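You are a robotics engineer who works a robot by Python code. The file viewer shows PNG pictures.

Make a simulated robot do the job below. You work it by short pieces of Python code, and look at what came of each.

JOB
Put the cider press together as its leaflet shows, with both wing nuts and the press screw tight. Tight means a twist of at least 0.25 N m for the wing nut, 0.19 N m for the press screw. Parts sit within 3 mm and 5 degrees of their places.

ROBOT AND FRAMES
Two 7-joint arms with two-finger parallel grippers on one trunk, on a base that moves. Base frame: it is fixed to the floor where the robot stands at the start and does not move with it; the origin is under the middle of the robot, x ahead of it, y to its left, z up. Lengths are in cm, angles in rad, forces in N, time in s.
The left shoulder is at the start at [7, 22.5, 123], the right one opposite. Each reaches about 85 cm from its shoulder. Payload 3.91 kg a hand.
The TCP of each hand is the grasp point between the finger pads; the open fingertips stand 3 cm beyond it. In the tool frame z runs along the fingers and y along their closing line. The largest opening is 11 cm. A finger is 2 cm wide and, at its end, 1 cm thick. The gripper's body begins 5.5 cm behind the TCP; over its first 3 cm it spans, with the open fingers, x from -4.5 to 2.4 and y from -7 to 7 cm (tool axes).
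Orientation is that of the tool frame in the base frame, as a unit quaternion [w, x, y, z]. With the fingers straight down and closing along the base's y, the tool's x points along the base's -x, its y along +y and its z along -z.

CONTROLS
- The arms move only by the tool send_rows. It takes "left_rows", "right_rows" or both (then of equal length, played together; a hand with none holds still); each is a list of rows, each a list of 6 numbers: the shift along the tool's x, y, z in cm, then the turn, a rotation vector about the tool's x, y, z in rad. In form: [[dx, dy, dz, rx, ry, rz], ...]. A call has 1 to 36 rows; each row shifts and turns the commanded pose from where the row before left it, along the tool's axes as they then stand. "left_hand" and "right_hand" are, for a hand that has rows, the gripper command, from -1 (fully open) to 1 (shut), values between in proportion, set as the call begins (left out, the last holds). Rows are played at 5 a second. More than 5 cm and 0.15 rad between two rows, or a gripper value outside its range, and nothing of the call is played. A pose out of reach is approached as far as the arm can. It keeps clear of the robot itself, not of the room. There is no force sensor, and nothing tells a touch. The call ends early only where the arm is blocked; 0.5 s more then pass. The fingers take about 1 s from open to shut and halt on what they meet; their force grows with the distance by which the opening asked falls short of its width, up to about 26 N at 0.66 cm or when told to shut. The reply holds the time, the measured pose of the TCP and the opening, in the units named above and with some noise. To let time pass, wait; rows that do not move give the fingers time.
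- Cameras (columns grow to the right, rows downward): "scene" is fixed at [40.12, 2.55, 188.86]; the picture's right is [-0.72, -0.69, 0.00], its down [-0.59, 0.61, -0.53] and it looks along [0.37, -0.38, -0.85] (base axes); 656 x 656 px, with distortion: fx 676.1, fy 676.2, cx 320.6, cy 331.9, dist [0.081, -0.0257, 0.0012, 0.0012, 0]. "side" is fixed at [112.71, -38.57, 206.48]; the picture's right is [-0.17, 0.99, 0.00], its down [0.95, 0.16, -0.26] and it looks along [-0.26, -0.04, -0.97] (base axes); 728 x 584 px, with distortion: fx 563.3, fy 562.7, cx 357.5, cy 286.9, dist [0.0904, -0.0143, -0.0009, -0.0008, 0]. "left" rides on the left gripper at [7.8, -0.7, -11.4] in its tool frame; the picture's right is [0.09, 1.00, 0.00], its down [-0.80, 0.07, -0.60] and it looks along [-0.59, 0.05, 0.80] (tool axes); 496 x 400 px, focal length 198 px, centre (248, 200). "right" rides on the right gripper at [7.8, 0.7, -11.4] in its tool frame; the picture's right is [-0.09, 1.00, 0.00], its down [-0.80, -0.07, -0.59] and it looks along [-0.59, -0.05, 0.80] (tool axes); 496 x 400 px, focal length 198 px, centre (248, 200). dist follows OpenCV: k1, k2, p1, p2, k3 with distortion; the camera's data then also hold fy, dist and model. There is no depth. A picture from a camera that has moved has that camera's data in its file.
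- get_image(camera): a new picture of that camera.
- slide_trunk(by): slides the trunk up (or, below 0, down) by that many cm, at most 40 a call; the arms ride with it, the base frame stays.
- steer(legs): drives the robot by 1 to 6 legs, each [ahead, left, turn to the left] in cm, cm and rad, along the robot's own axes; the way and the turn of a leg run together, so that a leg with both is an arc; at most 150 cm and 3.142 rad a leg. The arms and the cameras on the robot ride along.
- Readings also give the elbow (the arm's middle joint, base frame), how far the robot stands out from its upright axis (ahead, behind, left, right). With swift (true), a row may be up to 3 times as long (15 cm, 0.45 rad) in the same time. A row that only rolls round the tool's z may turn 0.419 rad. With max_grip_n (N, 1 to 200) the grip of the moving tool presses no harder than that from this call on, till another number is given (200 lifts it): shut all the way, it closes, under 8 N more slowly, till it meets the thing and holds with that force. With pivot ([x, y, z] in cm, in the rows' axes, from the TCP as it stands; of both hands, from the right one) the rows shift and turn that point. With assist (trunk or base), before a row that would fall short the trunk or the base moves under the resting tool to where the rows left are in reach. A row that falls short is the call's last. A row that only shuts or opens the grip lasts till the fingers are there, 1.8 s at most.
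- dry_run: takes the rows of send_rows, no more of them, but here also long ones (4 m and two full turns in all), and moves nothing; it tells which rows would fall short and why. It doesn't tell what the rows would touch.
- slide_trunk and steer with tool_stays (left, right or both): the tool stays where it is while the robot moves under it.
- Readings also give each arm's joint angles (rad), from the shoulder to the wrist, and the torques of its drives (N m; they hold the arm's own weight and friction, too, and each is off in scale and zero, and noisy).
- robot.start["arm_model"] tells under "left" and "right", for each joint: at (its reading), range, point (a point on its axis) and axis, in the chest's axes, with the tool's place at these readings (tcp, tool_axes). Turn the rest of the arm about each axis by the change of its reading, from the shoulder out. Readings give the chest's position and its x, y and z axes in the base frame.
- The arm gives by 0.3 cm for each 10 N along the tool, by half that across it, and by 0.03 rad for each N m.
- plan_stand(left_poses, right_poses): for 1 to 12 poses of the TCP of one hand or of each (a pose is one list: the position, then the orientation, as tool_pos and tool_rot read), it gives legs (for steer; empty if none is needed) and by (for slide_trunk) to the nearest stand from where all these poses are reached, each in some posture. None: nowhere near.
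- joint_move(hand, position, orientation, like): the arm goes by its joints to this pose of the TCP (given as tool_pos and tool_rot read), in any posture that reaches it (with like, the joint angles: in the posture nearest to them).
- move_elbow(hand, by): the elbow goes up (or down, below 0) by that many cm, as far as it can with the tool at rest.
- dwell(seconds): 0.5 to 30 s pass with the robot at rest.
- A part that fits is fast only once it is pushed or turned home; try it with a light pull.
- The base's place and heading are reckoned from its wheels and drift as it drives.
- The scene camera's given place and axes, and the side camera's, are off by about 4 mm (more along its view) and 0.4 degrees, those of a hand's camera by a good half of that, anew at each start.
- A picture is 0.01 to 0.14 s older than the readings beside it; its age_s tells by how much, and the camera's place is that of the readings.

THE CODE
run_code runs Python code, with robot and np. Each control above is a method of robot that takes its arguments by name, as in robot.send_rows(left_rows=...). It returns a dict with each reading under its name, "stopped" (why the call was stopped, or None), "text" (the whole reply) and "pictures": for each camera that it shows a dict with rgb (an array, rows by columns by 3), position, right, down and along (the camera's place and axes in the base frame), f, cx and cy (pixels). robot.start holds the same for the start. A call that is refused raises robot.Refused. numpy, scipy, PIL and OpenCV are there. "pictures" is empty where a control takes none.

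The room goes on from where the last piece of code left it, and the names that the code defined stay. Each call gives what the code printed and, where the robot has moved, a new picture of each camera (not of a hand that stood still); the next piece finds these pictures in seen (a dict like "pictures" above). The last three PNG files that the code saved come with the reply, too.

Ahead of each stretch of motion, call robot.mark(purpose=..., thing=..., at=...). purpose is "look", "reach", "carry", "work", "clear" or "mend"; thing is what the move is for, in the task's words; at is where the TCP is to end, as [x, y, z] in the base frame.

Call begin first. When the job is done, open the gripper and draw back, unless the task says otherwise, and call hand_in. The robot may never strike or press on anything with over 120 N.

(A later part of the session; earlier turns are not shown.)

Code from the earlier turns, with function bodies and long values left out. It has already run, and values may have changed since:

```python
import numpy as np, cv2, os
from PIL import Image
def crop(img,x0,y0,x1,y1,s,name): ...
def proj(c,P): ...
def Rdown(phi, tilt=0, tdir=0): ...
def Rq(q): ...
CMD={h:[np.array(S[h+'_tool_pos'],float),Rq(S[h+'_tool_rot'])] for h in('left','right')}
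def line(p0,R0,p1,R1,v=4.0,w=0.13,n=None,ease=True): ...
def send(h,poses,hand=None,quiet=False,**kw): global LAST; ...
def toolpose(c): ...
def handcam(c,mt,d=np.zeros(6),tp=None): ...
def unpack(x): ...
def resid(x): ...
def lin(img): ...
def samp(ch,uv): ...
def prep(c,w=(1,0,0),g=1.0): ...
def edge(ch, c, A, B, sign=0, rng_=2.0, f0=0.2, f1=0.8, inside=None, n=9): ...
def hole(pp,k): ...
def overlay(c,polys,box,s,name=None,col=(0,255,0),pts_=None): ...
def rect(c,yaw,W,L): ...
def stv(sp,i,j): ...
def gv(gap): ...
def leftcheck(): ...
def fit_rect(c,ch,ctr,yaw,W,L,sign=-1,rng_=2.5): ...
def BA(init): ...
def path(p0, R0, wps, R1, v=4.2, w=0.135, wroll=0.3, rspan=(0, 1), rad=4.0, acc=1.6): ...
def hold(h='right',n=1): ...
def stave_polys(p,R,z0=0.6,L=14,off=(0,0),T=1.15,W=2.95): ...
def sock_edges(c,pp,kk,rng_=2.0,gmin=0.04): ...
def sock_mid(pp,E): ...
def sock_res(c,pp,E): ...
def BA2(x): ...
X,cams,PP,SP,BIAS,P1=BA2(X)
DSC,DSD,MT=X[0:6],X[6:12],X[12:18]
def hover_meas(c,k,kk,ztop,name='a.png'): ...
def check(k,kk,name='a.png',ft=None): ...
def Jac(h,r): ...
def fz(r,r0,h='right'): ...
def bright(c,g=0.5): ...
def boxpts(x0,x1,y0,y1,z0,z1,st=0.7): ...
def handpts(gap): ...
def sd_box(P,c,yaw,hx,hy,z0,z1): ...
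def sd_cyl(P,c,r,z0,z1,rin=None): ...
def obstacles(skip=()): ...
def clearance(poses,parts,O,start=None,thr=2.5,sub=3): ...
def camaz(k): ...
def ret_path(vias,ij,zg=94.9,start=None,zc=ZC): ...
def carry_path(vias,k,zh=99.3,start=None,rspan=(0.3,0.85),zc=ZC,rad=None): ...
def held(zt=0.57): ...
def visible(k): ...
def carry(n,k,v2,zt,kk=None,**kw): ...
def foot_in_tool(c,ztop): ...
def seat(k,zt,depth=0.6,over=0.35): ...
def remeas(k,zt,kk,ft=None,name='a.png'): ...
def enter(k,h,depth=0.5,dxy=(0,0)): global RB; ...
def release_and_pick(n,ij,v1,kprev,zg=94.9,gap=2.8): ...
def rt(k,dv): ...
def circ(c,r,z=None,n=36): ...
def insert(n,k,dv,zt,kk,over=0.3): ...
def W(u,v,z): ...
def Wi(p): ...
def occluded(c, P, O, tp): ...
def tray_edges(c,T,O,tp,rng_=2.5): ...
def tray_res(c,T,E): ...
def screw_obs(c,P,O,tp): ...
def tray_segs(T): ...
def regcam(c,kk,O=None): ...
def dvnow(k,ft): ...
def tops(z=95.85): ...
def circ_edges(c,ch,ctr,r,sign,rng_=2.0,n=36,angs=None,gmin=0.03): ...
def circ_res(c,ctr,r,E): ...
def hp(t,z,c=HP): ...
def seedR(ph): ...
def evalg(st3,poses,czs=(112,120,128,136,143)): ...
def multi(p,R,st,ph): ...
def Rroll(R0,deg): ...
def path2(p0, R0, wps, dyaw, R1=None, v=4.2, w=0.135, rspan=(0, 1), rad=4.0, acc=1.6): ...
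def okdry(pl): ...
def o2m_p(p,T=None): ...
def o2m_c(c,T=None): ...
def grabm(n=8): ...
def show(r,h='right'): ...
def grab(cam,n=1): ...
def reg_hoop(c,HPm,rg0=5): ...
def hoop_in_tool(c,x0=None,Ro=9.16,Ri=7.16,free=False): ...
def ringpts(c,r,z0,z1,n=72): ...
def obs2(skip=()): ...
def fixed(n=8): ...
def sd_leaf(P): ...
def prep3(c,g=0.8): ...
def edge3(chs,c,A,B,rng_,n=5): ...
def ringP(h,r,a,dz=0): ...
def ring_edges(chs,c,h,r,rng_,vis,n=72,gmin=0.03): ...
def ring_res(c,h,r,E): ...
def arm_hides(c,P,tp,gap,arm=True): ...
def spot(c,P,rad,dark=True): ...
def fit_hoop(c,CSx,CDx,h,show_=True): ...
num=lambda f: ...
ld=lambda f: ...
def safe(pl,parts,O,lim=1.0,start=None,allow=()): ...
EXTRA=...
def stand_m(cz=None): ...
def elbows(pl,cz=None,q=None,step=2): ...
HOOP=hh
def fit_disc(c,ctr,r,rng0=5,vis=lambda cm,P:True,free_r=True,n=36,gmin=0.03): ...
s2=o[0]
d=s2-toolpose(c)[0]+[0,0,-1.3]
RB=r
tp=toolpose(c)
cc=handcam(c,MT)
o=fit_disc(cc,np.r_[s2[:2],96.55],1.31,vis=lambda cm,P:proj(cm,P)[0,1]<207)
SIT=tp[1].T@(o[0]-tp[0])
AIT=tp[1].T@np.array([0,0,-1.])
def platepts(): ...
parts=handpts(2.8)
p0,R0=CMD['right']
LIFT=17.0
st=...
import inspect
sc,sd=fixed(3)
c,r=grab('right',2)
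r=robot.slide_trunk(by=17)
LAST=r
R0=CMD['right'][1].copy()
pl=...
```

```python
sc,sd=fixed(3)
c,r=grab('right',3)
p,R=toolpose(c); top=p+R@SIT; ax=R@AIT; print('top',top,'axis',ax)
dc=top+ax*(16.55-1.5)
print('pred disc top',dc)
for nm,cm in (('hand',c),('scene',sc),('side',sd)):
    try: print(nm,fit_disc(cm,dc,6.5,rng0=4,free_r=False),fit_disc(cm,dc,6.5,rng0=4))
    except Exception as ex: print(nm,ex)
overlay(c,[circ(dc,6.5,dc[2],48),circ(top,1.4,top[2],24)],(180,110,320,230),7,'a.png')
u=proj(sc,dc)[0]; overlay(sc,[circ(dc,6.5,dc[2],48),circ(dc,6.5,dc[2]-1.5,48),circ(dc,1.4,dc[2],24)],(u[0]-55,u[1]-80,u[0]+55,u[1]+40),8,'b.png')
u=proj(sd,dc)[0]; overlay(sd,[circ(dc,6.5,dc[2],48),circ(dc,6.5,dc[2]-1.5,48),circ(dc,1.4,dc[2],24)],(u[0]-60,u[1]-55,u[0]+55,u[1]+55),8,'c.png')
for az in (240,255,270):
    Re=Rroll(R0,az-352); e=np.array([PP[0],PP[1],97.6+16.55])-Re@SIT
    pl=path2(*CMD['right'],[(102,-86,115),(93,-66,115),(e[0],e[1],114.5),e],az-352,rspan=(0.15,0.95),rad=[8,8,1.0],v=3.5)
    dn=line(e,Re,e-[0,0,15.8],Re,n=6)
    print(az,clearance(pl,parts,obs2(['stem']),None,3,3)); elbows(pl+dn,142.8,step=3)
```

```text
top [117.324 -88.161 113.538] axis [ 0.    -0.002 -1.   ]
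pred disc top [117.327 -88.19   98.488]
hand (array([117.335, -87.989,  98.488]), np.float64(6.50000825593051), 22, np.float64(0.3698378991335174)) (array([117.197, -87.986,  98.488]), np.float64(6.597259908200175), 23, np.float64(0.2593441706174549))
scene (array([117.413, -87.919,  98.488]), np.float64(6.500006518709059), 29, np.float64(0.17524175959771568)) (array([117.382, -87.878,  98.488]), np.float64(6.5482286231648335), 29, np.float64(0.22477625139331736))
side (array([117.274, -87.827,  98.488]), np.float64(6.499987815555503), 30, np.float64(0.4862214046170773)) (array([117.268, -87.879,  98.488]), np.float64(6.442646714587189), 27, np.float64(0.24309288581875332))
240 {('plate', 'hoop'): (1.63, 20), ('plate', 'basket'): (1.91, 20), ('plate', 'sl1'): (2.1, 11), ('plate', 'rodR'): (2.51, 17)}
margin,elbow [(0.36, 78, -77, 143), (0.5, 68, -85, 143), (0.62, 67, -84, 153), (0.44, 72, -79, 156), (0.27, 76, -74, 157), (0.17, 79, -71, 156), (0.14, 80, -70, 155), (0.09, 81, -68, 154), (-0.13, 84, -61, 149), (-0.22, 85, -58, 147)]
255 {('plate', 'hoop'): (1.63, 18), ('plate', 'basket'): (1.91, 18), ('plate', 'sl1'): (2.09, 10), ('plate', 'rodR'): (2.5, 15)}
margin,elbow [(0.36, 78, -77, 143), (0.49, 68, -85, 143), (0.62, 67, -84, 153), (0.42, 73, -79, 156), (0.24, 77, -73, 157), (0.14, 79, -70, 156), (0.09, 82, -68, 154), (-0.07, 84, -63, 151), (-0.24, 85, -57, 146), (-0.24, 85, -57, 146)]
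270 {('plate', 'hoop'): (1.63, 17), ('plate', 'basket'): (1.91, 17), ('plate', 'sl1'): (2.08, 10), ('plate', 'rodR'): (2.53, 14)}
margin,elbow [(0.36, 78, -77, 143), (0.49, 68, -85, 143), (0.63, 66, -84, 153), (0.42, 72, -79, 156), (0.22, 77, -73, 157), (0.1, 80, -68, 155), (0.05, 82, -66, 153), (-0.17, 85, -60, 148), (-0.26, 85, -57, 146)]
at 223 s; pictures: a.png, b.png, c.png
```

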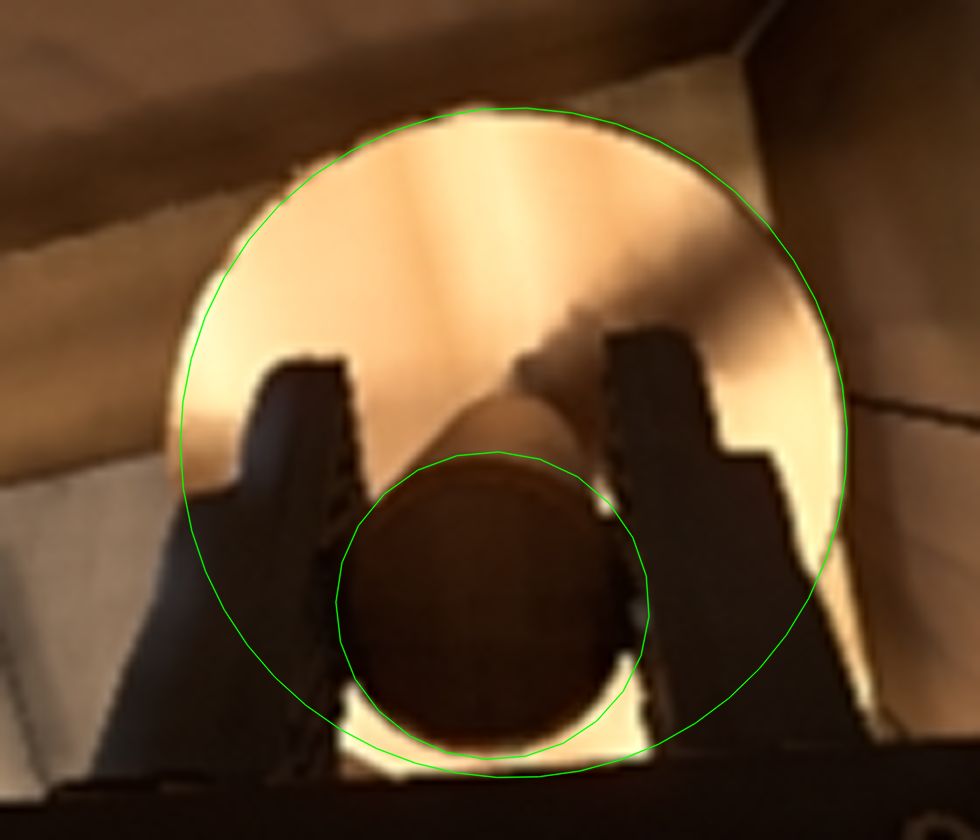

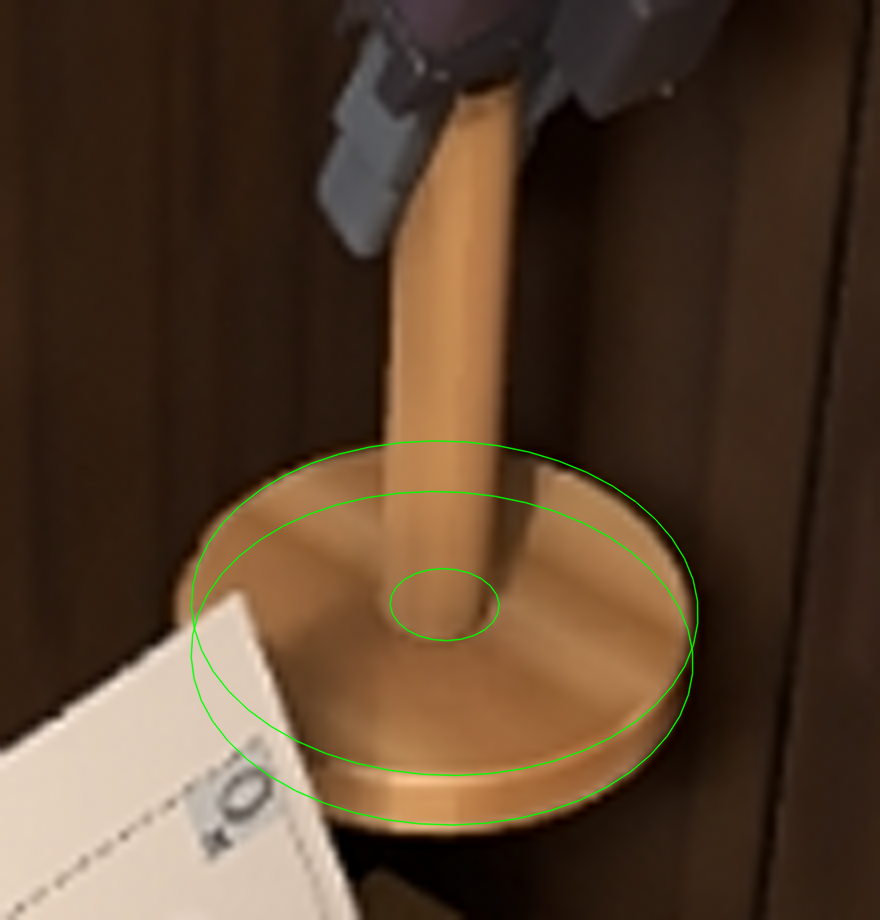

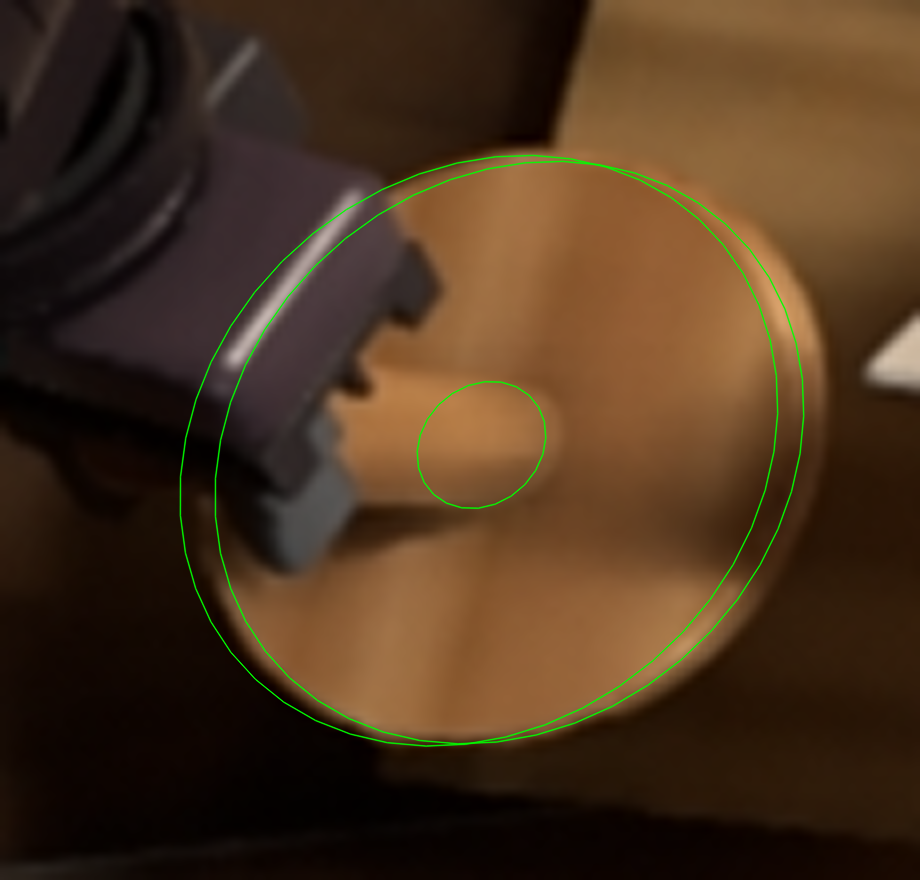

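```python
SIT=np.array([0.48,0.0,-1.3]); 
DIT=R.T@(np.array([117.33,-87.97,98.49])-p); print('disc in tool',DIT)
az=270; Re=Rroll(R0,az-352); 
e=np.array([PP[0],PP[1]+0.04,97.3+1.5])-Re@DIT; print(e)
pl=path2(*CMD['right'],[(102,-86,115),(93,-66,115),(e[0],e[1],114.5),e],az-352,rspan=(0.15,0.95),rad=[8,8,1.0],v=3.5)
safe(pl,parts,obs2(['stem']),lim=1.0)
r=send('right',pl)
```

```text
disc in tool [-5.689 -0.119 12.408]
[ 78.984 -54.858 112.45 ]
clearance {('plate', 'hoop'): (1.24, 17), ('plate', 'basket'): (1.53, 17), ('plate', 'sl1'): (2.09, 9), ('plate', 'rodR'): (2.54, 14)}
18 every row is in reach
t 228.1 pos [ 78.79 -54.65 112.55] az 270.10 err [-0.19  0.21  0.1 ] rot err [0.004 0.004 0.   ] gap 2.74 stop None
   q [2.1, 0.581, -2.44, 2.307, -1.293, 0.112, 1.84] tq [14.22, -1.42, 4.06, -0.17, -1.06, 0.37, -0.06] el [82.56, -65.16, 154.89] chest [42.06, -39.32, 143.15]
at 228 s; pictures: scene, right, side
```

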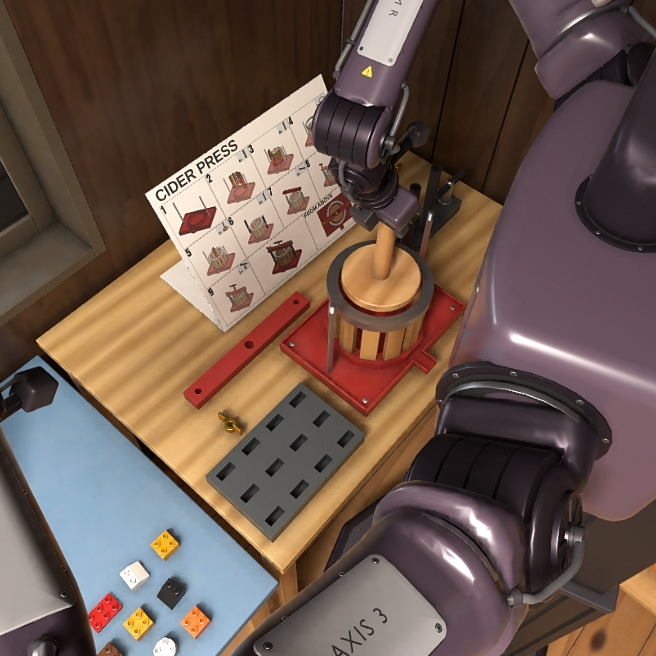

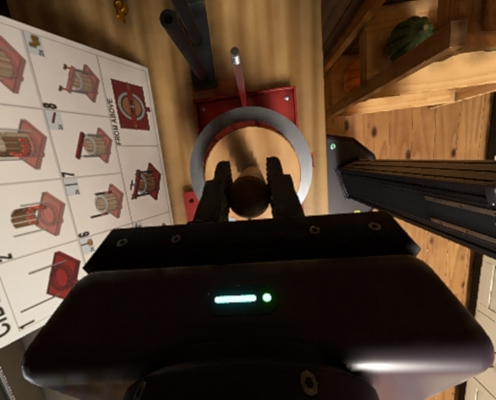

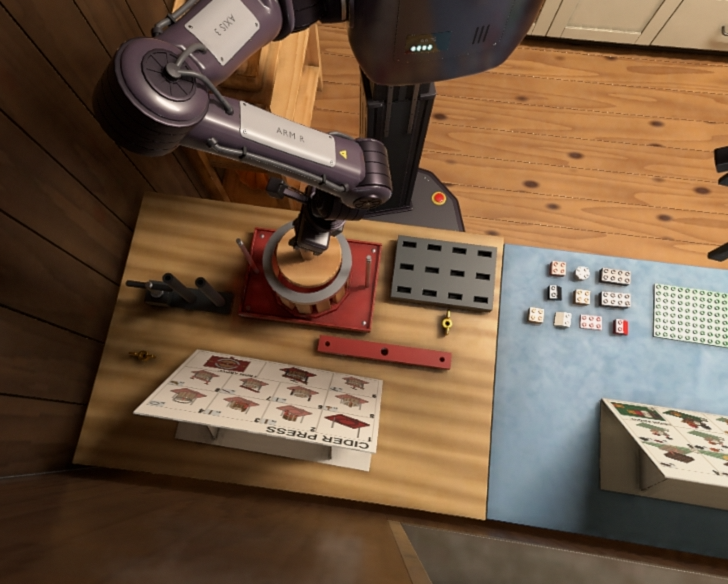

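```python
def meas_plate():
    sc,sd=fixed(3); c,r=grab('right',3)
    p,R=toolpose(c); dc=p+R@DIT; print('pred disc top',dc,'top',p+R@SIT,'HOOP',HOOP)
    return sc,sd,c,r,dc
sc,sd,c,r,dc=meas_plate()
for nm,cm in (('hand',c),('scene',sc),('side',sd)):
    try: print(nm,'disc',fit_disc(cm,dc,6.5,rng0=3,free_r=False),' hoop',fit_disc(cm,np.r_[PP[:2],96.1],9.16,rng0=3,free_r=False))
    except Exception as ex: print(nm,ex)
hp=np.r_[PP[:2],96.1]
pls=[circ(dc,6.5,dc[2],48),circ(hp,9.16,96.1,48),circ(hp,7.15,96.1,48)]
overlay(c,pls,(180,95,320,225),7,'a.png')
u=proj(sc,dc)[0]; overlay(sc,pls+[circ(dc,6.5,dc[2]-1.5,48)],(u[0]-60,u[1]-60,u[0]+60,u[1]+60),8,'b.png')
u=proj(sd,dc)[0]; overlay(sd,pls,(u[0]-55,u[1]-55,u[0]+55,u[1]+55),8,'c.png')
```

```text
pred disc top [ 78.732 -54.714  98.893] top [ 78.682 -54.577 113.925] HOOP [ 79.091 -54.904  96.096   0.005   0.002]
hand disc (array([ 78.574, -54.588,  98.893]), np.float64(6.500009914937819), 24, np.float64(0.26799733640596585))  hoop (array([ 78.887, -55.111,  96.1  ]), np.float64(9.160008282314534), 25, np.float64(0.0776491370435965))
scene disc (array([ 78.751, -54.399,  98.893]), np.float64(6.5000344795249), 30, np.float64(0.342005957335212))  hoop (array([ 79.096, -54.916,  96.1  ]), np.float64(9.159985688643244), 30, np.float64(0.14008930191703145))
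side disc (array([ 78.783, -54.318,  98.893]), np.float64(6.500009521371835), 26, np.float64(0.17874420077010483))  hoop (array([ 79.122, -54.888,  96.1  ]), np.float64(9.160001735355776), 32, np.float64(0.125043709290816))
at 228 s; pictures: a.png, b.png, c.png
```

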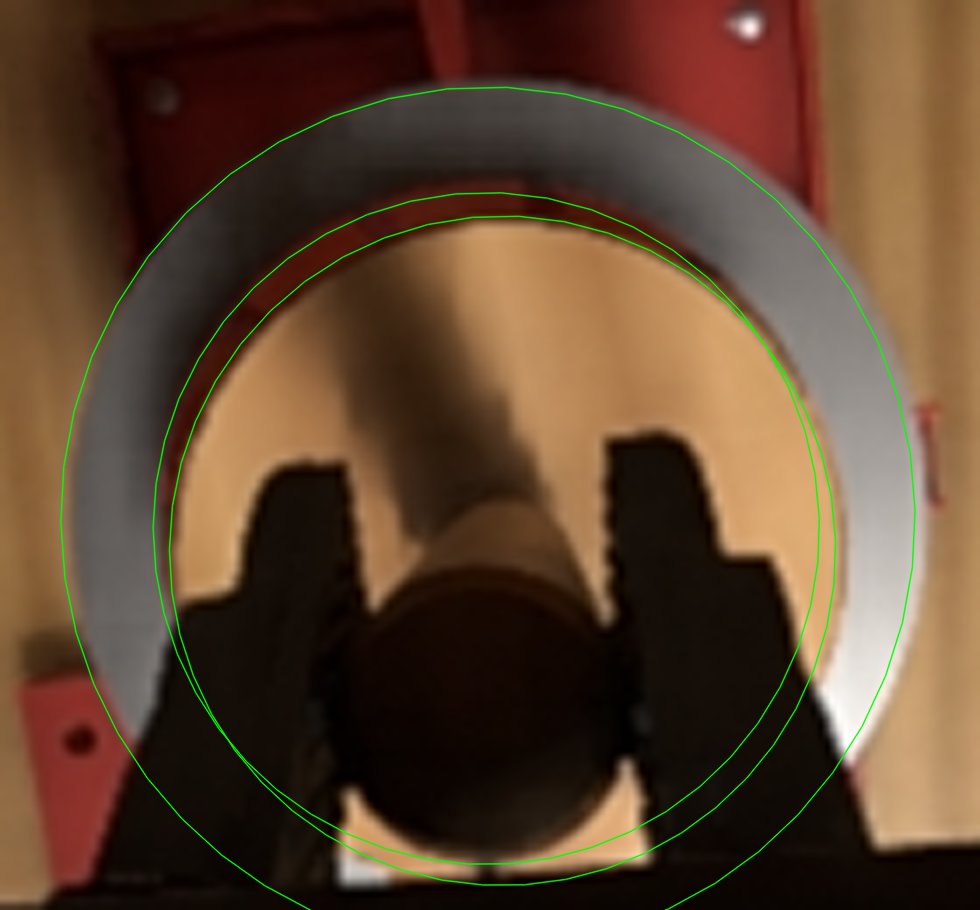

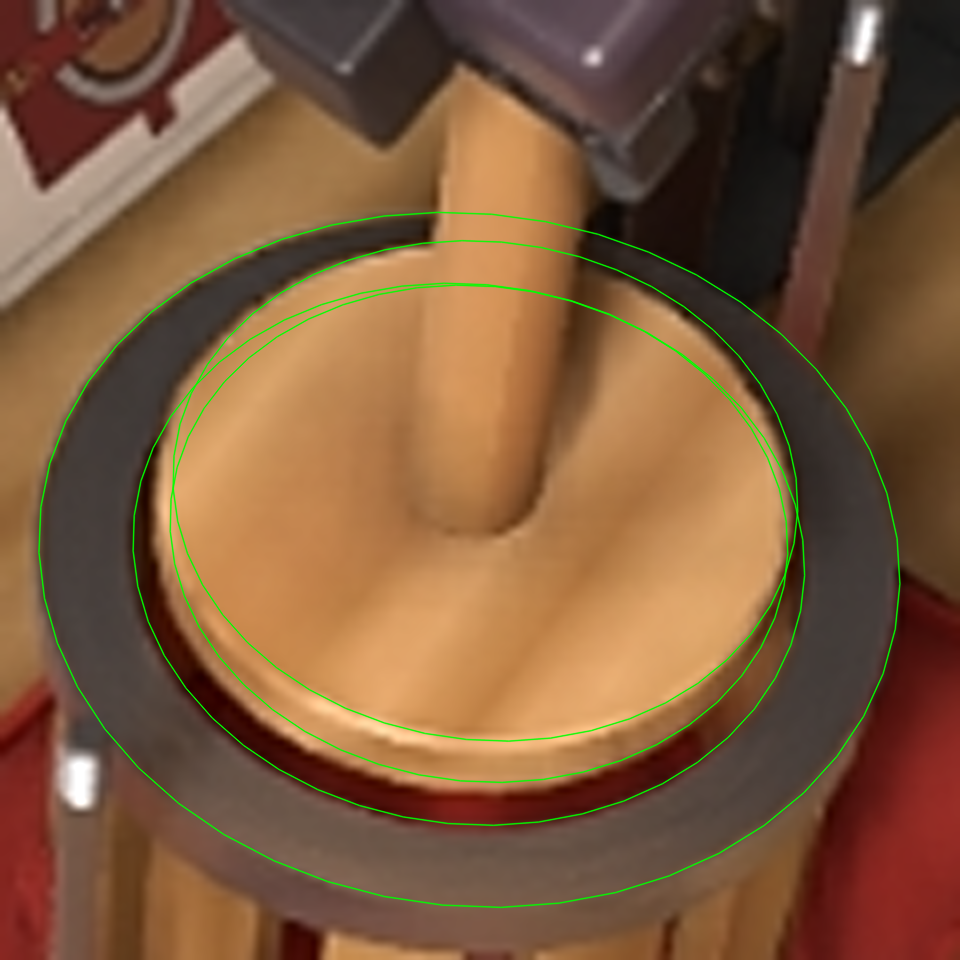

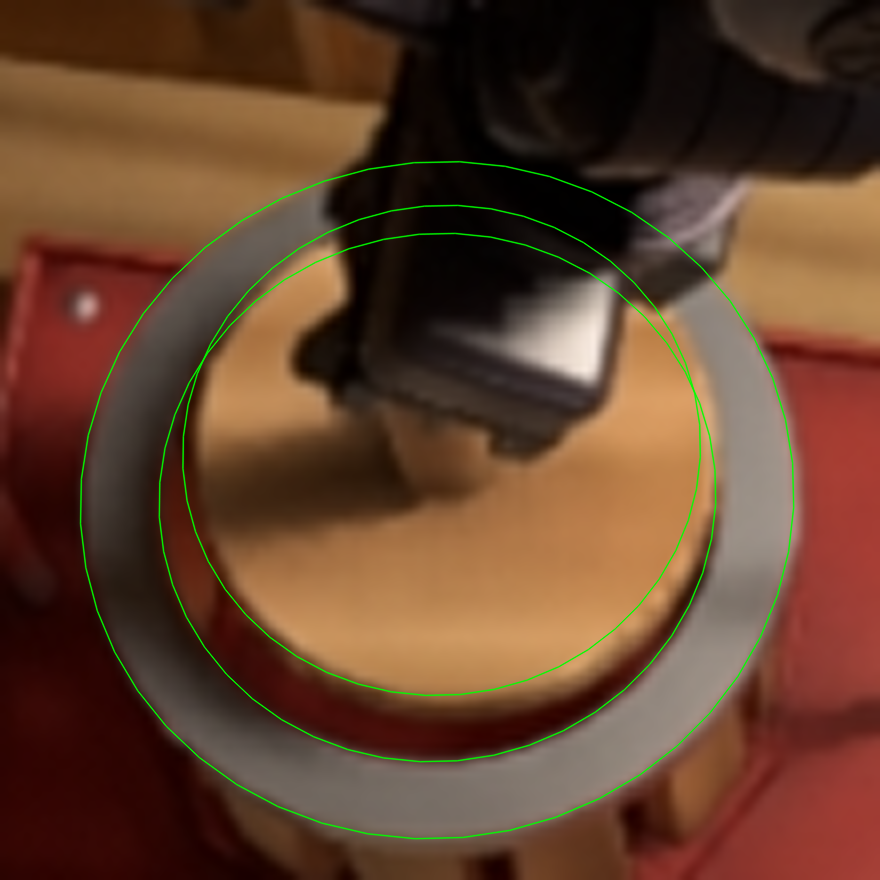

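```python
p0=CMD['right'][0].copy(); Re=CMD['right'][1].copy()
cor=np.array([0.30,-0.48,0])
pl=[(p0+cor*0.7+[0,0,-0.2],Re),(p0+cor+[0,0,-0.5],Re),(p0+cor+[0,0,-1.0],Re),(p0+cor+[0,0,-1.8],Re),(p0+cor+[0,0,-2.9],Re),(p0+cor+[0,0,-4.4],Re),(p0+cor+[0,0,-6.3],Re),(p0+cor+[0,0,-8.3],Re),(p0+cor+[0,0,-10.2],Re),(p0+cor+[0,0,-11.7],Re),(p0+cor+[0,0,-12.5],Re)]
assert okdry(pl)
r0=LAST
r=send('right',pl)
sc,sd,c,r,dc=meas_plate()
for nm,cm in (('hand',c),):
    try: print(nm,'disc',fit_disc(cm,dc,6.5,rng0=2,free_r=False),' hoop',fit_disc(cm,np.r_[PP[:2],96.1],9.16,rng0=4,free_r=False))
    except Exception as ex: print(nm,ex)
pls=[circ(dc,6.5,dc[2],48),circ(hp,9.16,96.1,48),circ(hp,7.15,96.1,48),circ(hp,6.9,83.94,48)]
overlay(c,pls,(150,65,350,225),5,'a.png')
u=proj(sc,dc)[0]; overlay(sc,pls+[circ(dc,6.5,dc[2]-1.5,48)],(u[0]-60,u[1]-80,u[0]+70,u[1]+50),7,'b.png')
u=proj(sd,dc)[0]; overlay(sd,pls,(u[0]-60,u[1]-65,u[0]+55,u[1]+50),8,'c.png')
```

```text
11 every row is in reach
t 230.8 pos [ 78.93 -55.17 100.15] az 270.12 err [-0.36  0.16  0.2 ] rot err [-0.004 -0.002  0.003] gap 2.74 stop None
   q [1.644, 0.557, -2.416, 2.018, -1.241, -0.199, 1.765] tq [15.02, -0.48, 4.48, 1.31, -1.17, 0.55, -0.01] el [85.6, -63.92, 143.58] chest [42.01, -39.4, 143.3]
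pred disc top [ 78.97  -55.281  86.475] top [ 78.852 -55.064 101.505] HOOP [ 79.091 -54.904  96.096   0.005   0.002]
hand disc (array([ 78.867, -55.183,  86.475]), np.float64(6.500003536032797), 22, np.float64(0.2737402357198402))  hoop (array([ 78.858, -55.141,  96.1  ]), np.float64(9.160018496969183), 20, np.float64(0.20498523187538292))
at 231 s; pictures: scene, right, side, a.png, b.png, c.png
```

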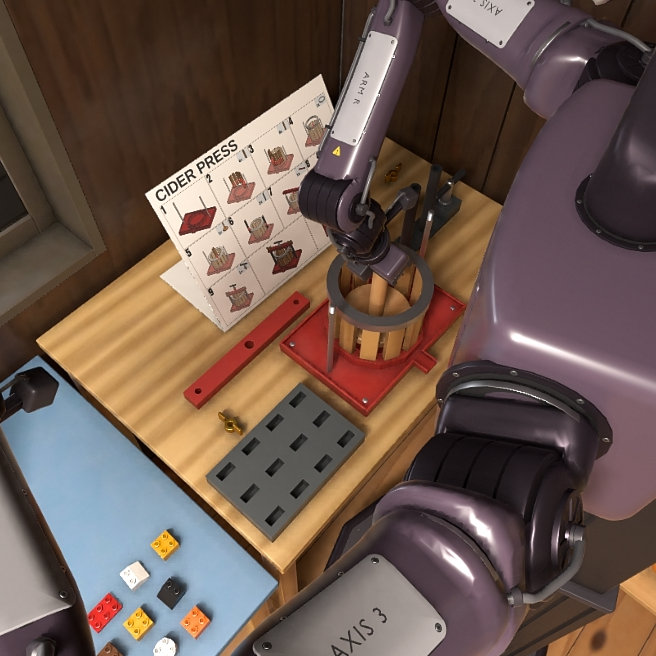

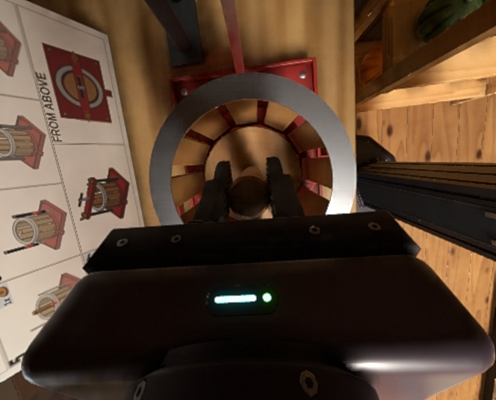

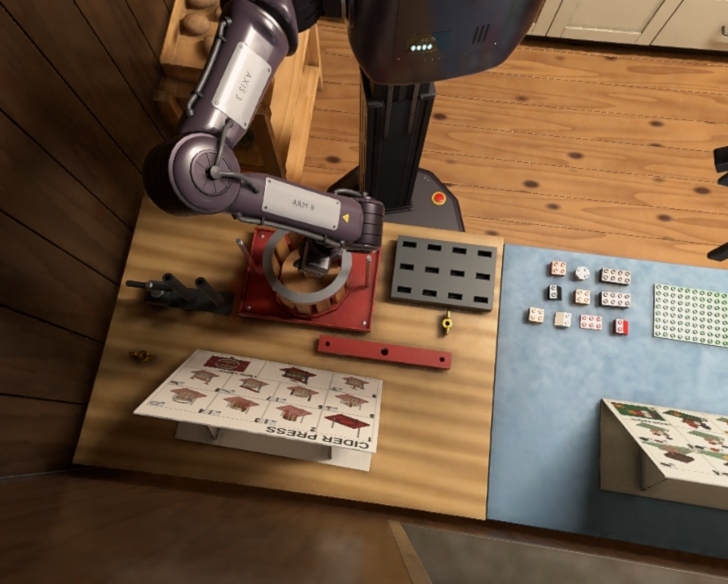

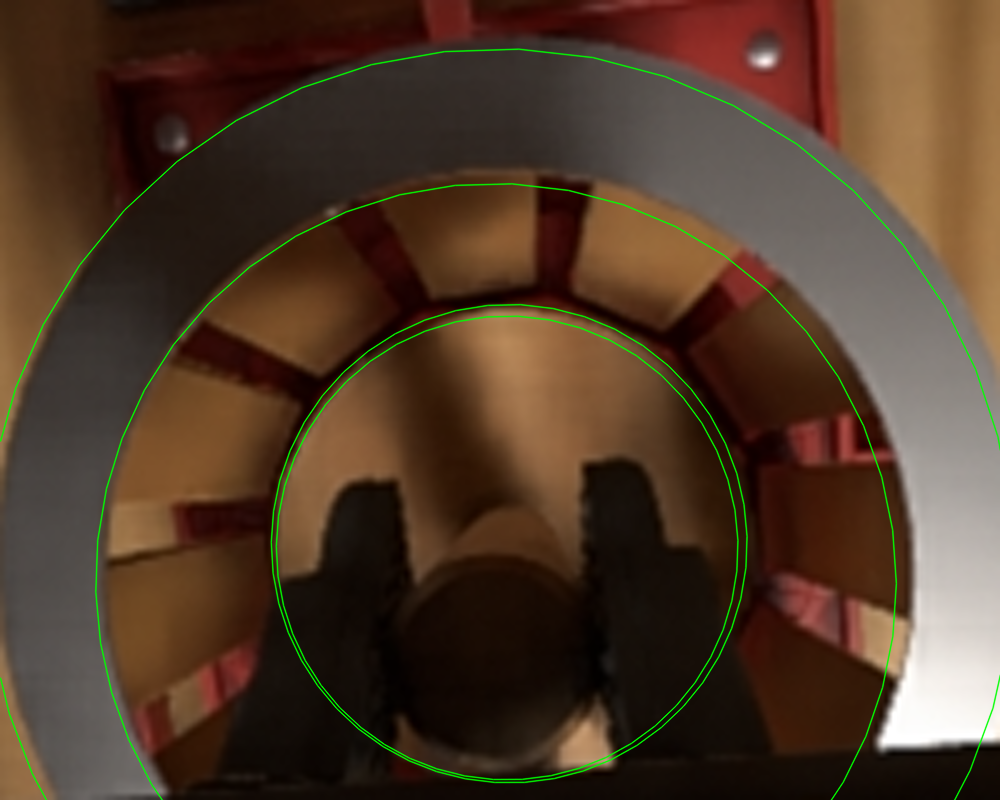

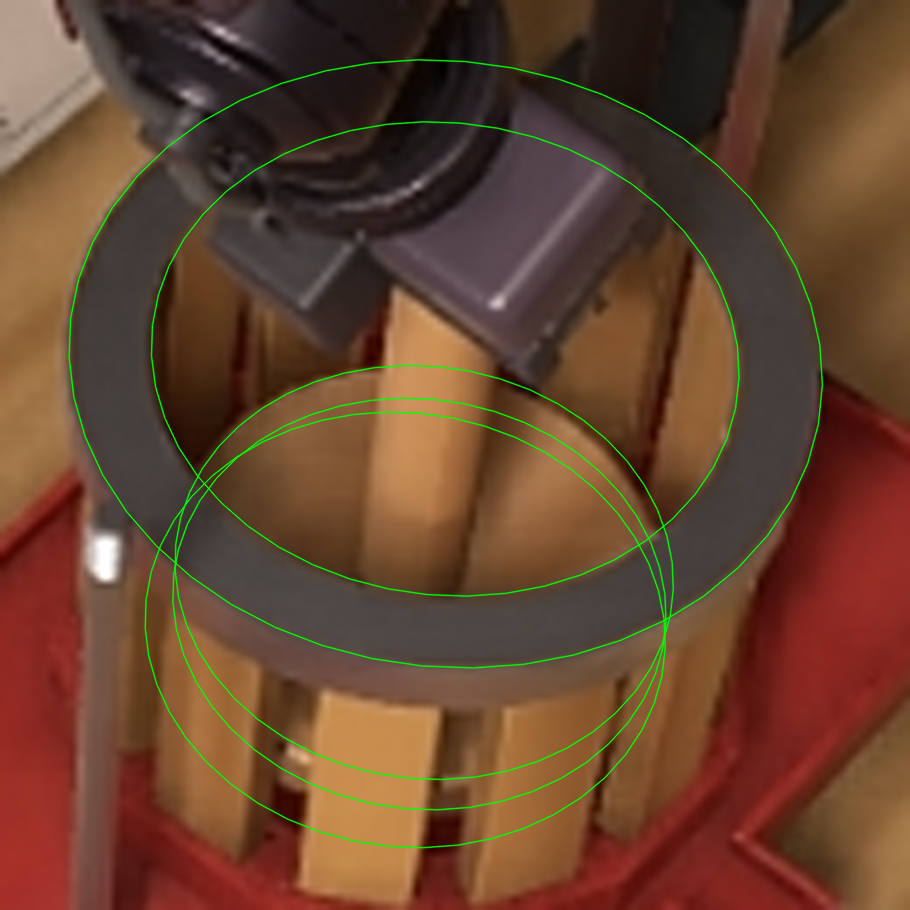

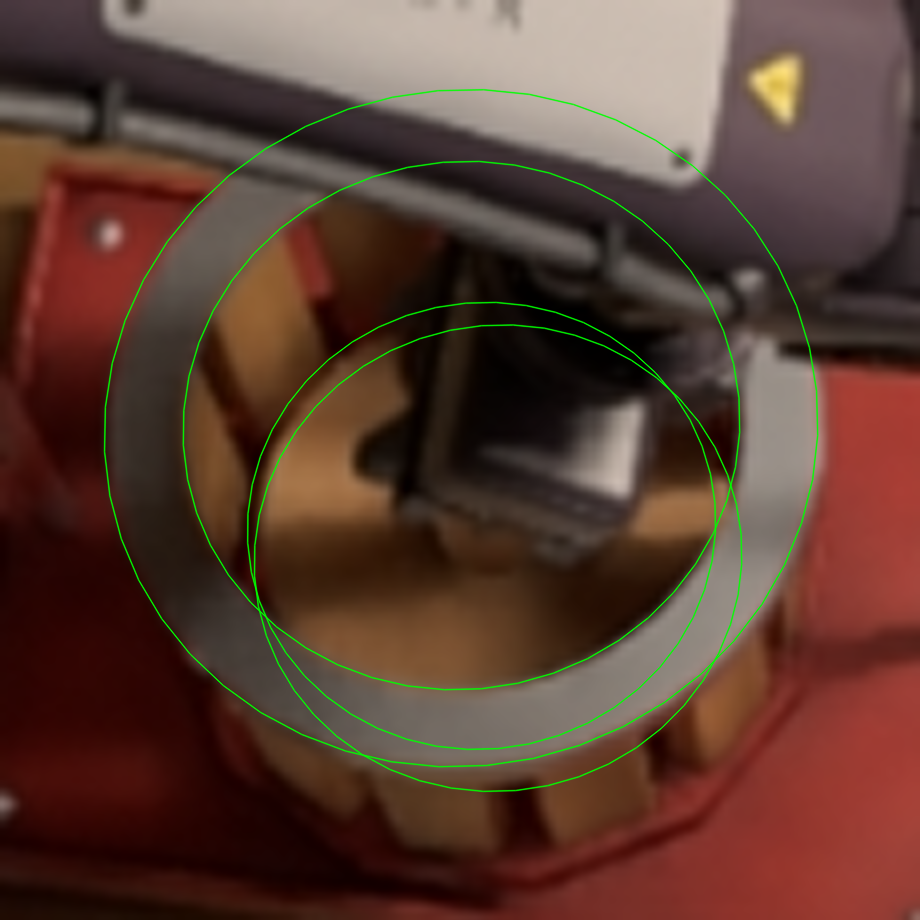

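```python
p0=CMD['right'][0].copy()
pl=[(p0+[0,0,-0.7],Re),(p0+[0,0,-1.5],Re),(p0+[0,0,-2.2],Re),(p0+[0,0,-2.7],Re)]
safe(pl+[(p0+[0,0,-3.6],Re)],handpts(2.8),obs2(['stem']),lim=1.0)
r0=LAST
r=send('right',pl); print('fz',fz(r,r0)); r1=r
r=send('right',[(p0+[0,0,-3.05],Re),(p0+[0,0,-3.35],Re)]); print('fz',fz(r,r1))
sc,sd,c,r,dc=meas_plate()
print('disc',fit_disc(c,dc,6.5,rng0=2,free_r=False),' hoop',fit_disc(c,np.r_[PP[:2],96.1],9.16,rng0=5,free_r=False),' hoop in',fit_disc(c,np.r_[PP[:2]-0.2,96.1],7.15,rng0=3))
pls=[circ(dc,6.5,dc[2],48),circ(hp,9.16,96.1,48),circ(hp,7.15,96.1,48)]
overlay(c,pls,(130,45,370,225),4,'a.png')
```

```text
clearance {}
5 every row is in reach
t 231.9 pos [ 78.97 -55.06  97.43] az 270.12 err [-0.32  0.27  0.18] rot err [-0.004 -0.002  0.003] gap 2.74 stop None
   q [1.539, 0.562, -2.374, 1.934, -1.246, -0.253, 1.723] tq [14.34, -0.45, 4.37, 1.31, -0.99, 0.32, -0.06] el [85.55, -63.74, 141.04] chest [42.07, -39.26, 143.17]
fz 2.0
t 232.7 pos [ 79.   -55.25  97.16] az 270.14 err [-0.29  0.08  0.56] rot err [-0.003 -0.     0.003] gap 2.74 stop None
   q [1.531, 0.565, -2.375, 1.922, -1.237, -0.257, 1.709] tq [11.79, -1.25, 4.1, 0.44, 0.51, 0.16, 0.1] el [85.55, -63.44, 140.88] chest [41.93, -39.22, 143.24]
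fz 12.9
pred disc top [ 78.985 -55.329  83.518] top [ 78.858 -55.134  98.549] HOOP [ 79.091 -54.904  96.096   0.005   0.002]
disc (array([ 78.852, -55.143,  83.518]), np.float64(6.499994543888419), 24, np.float64(0.09674858368459203))  hoop (array([ 78.743, -55.18 ,  96.1  ]), np.float64(9.16000478285088), 19, np.float64(0.20456095850510533))  hoop in (array([ 78.763, -55.162,  96.1  ]), np.float64(7.209075282598074), 20, np.float64(0.12008834128651139))
at 233 s; pictures: scene, right, side, a.png
```

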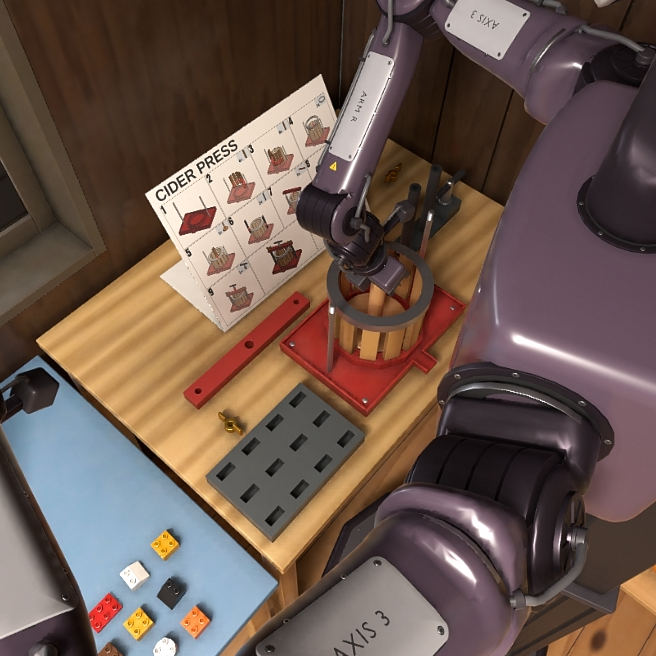

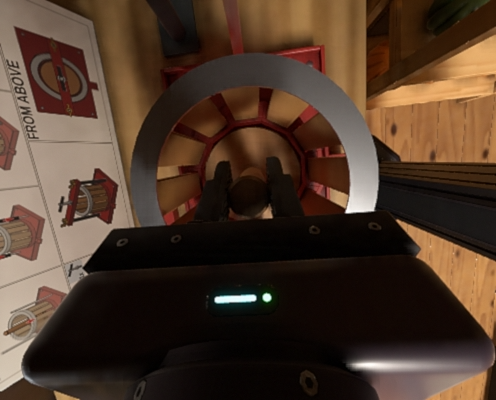

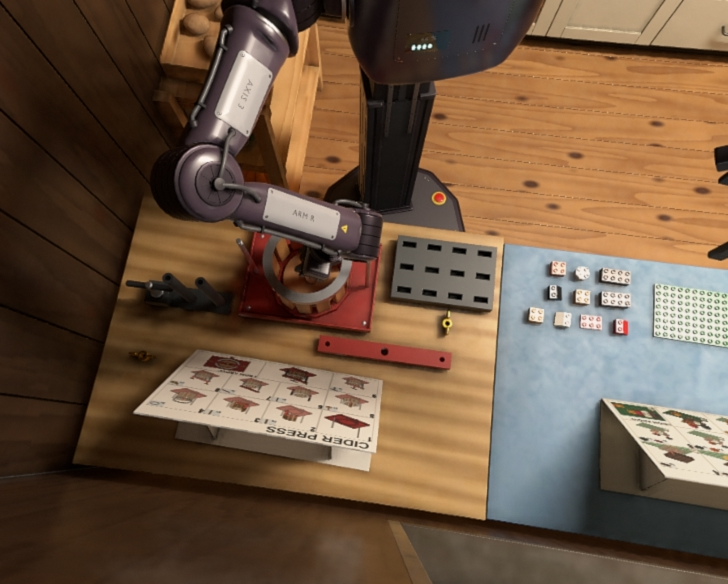

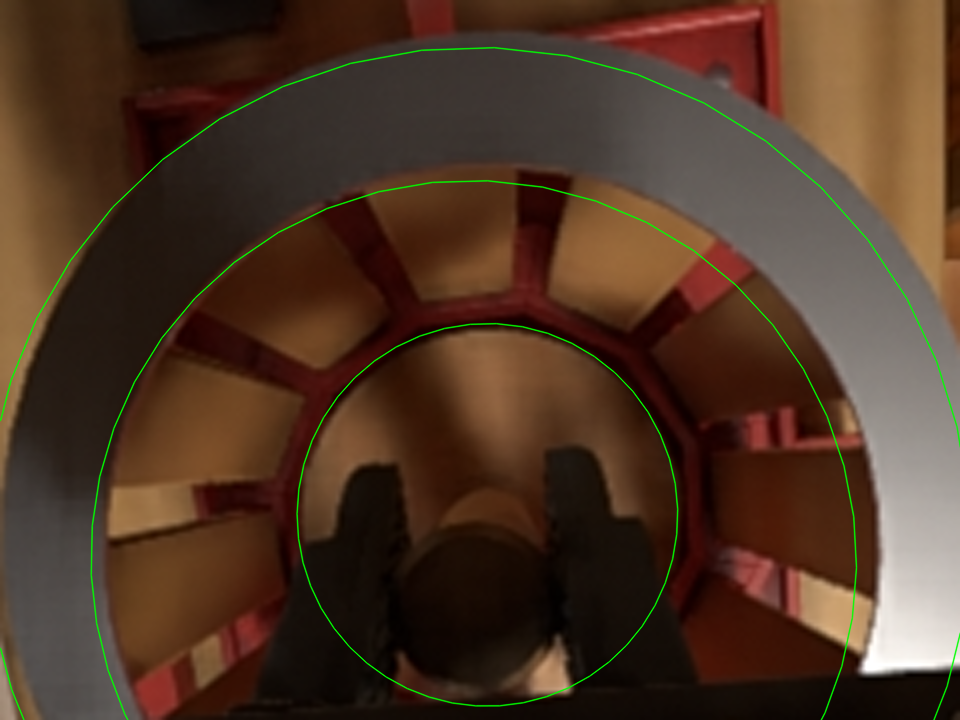

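```python
EXTRA['stem']=lambda P:sd_cyl(P,PP,1.4,83,98.45)
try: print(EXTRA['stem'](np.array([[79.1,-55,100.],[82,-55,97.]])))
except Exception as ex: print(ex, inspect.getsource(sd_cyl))
p0=CMD['right'][0].copy(); R0=CMD['right'][1].copy()
s1=np.array(P1['sl1']); print(s1)
Rv=Rdown(270)
hov=np.array([s1[0]+0.1,s1[1]-0.1,103.0])
pa=p0+[0,0,0.35]
pl0=[(pa,R0)]*3
pl1=path2(pa,R0,[(pa[0],pa[1],104.5),(86.5,-63,107.5),(hov[0],hov[1]+1,106.5),hov],0,R1=Rv,v=3.8,rspan=(0.15,0.85),rad=[3,5,2.5])
O=obs2()
print(clearance(pl0+pl1,handpts(5.0),O,None,3,3)); okdry(pl0+pl1)
dn=line(hov,Rv,[hov[0],hov[1],97.2],Rv,n=3)
up=line(dn[-1][0],Rv,[hov[0],hov[1],112],Rv,n=5,ease=False)
ov=path2(up[-1][0],Rv,[(hov[0],hov[1],121.5),(79.58,-67.75,121.5),(79.58,-67.75,120.3)],0,v=3.5,rad=[4,1])
dn2=line(ov[-1][0],Rv,[79.58,-67.75,98.3],Rv,n=6,ease=False)
okdry(pl1+dn+up+ov+dn2)
elbows(pl1+dn+up+ov+dn2,143.2,step=2)
```

```text
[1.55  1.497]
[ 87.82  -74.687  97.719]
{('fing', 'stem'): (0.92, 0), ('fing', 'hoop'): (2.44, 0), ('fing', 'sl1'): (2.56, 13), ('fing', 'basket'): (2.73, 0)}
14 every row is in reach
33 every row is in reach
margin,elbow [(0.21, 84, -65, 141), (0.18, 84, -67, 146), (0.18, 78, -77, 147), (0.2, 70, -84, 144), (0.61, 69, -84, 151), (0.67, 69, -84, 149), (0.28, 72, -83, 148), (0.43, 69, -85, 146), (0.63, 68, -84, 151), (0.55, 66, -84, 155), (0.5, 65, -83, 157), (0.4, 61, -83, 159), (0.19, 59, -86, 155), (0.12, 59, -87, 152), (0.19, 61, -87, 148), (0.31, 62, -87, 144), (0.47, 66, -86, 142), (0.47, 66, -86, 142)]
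at 233 s; pictures: scene, side
```

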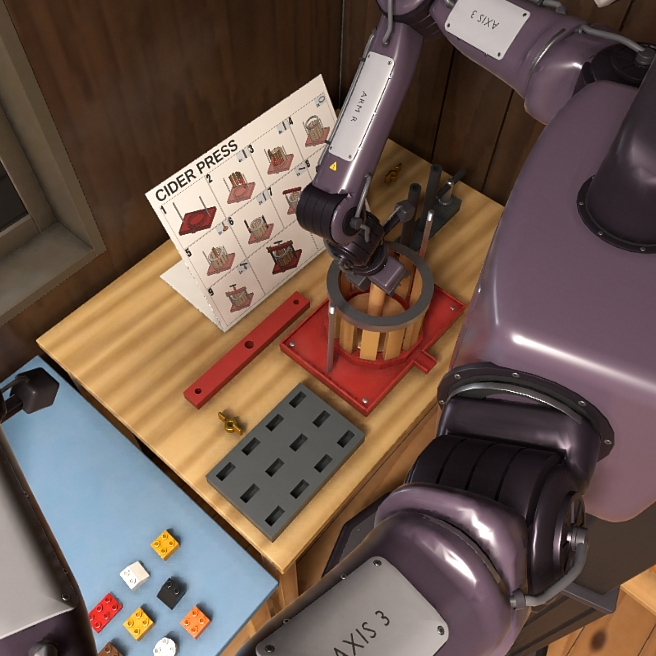

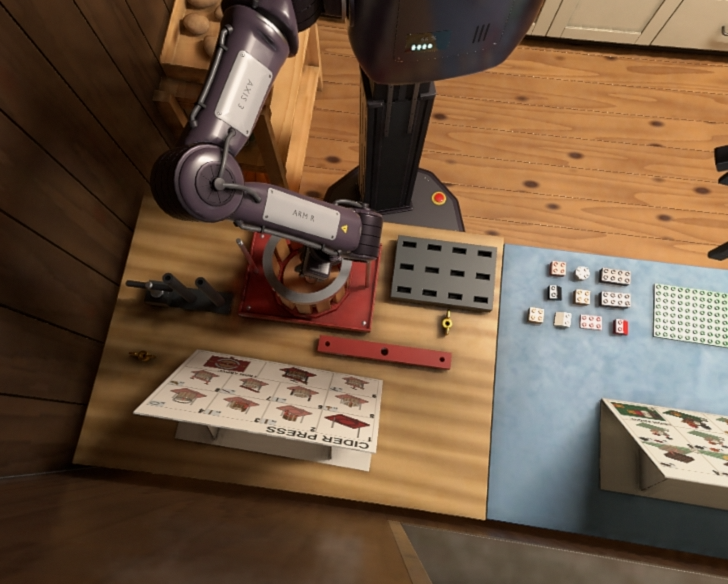

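```python
robot.mark(purpose='clear',thing='pressing plate',at=[79.3,-55.3,104.5])
r=send('right',pl0+pl1[:3],hand=gv(5.0),quiet=True) if False else None
robot.mark(purpose='clear',thing='pressing plate',at=[79.3,-55.3,104.5])
safe(pl0+pl1,handpts(5.0),O,lim=0.9)
r=send('right',pl0,hand=gv(5.0))
assert r['right_finger_gap']>4.2
robot.mark(purpose='reach',thing='first sleeve',at=[s1[0],s1[1],97.2])
r=send('right',pl1)
sc,sd=fixed(3); c,r=grab('right',3)
s2=np.array(P1['sl2'])
pls=[circ(s1,1.1,s1[2],24),circ(s2,1.1,s2[2],24),circ(s1,0.6,s1[2],24)]
u=proj(c,s1)[0]; overlay(c,pls,(u[0]-70,u[1]-90,u[0]+70,u[1]+40),7,'a.png')
st=np.r_[PP[:2],98.42]
u=proj(sc,st)[0]; overlay(sc,[circ(st,1.4,st[2],24)],(u[0]-60,u[1]-50,u[0]+60,u[1]+70),8,'b.png')
u=proj(sd,st)[0]; overlay(sd,[circ(st,1.4,st[2],24)],(u[0]-55,u[1]-50,u[0]+55,u[1]+60),8,'c.png')
```

```text
clearance {('fing', 'stem'): (0.92, 0), ('fing', 'hoop'): (2.44, 0), ('fing', 'sl1'): (2.56, 13), ('fing', 'basket'): (2.73, 0)}
14 every row is in reach
t 233.6 pos [ 79.03 -55.21  97.12] az 270.12 err [-0.26  0.13  0.17] rot err [-0.004 -0.002  0.003] gap 5.01 stop None
   q [1.531, 0.564, -2.375, 1.923, -1.237, -0.258, 1.712] tq [13.74, -0.58, 4.04, 1.9, -0.95, 0.37, -0.05] el [85.35, -63.87, 140.88] chest [42.05, -39.26, 143.29]
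t 236.3 pos [ 87.91 -74.67 102.99] az 270.12 err [-0.01  0.12 -0.01] rot err [-0.003  0.006  0.002] gap 5.01 stop None
   q [1.801, 1.635, -2.26, 1.808, -1.127, -0.12, 0.483] tq [7.2, -2.97, 6.58, 0.23, -0.01, 0.22, -0.08] el [65.59, -86.73, 141.8] chest [42.0, -39.46, 143.2]
at 236 s; pictures: scene, right, side, a.png, b.png, c.png
```

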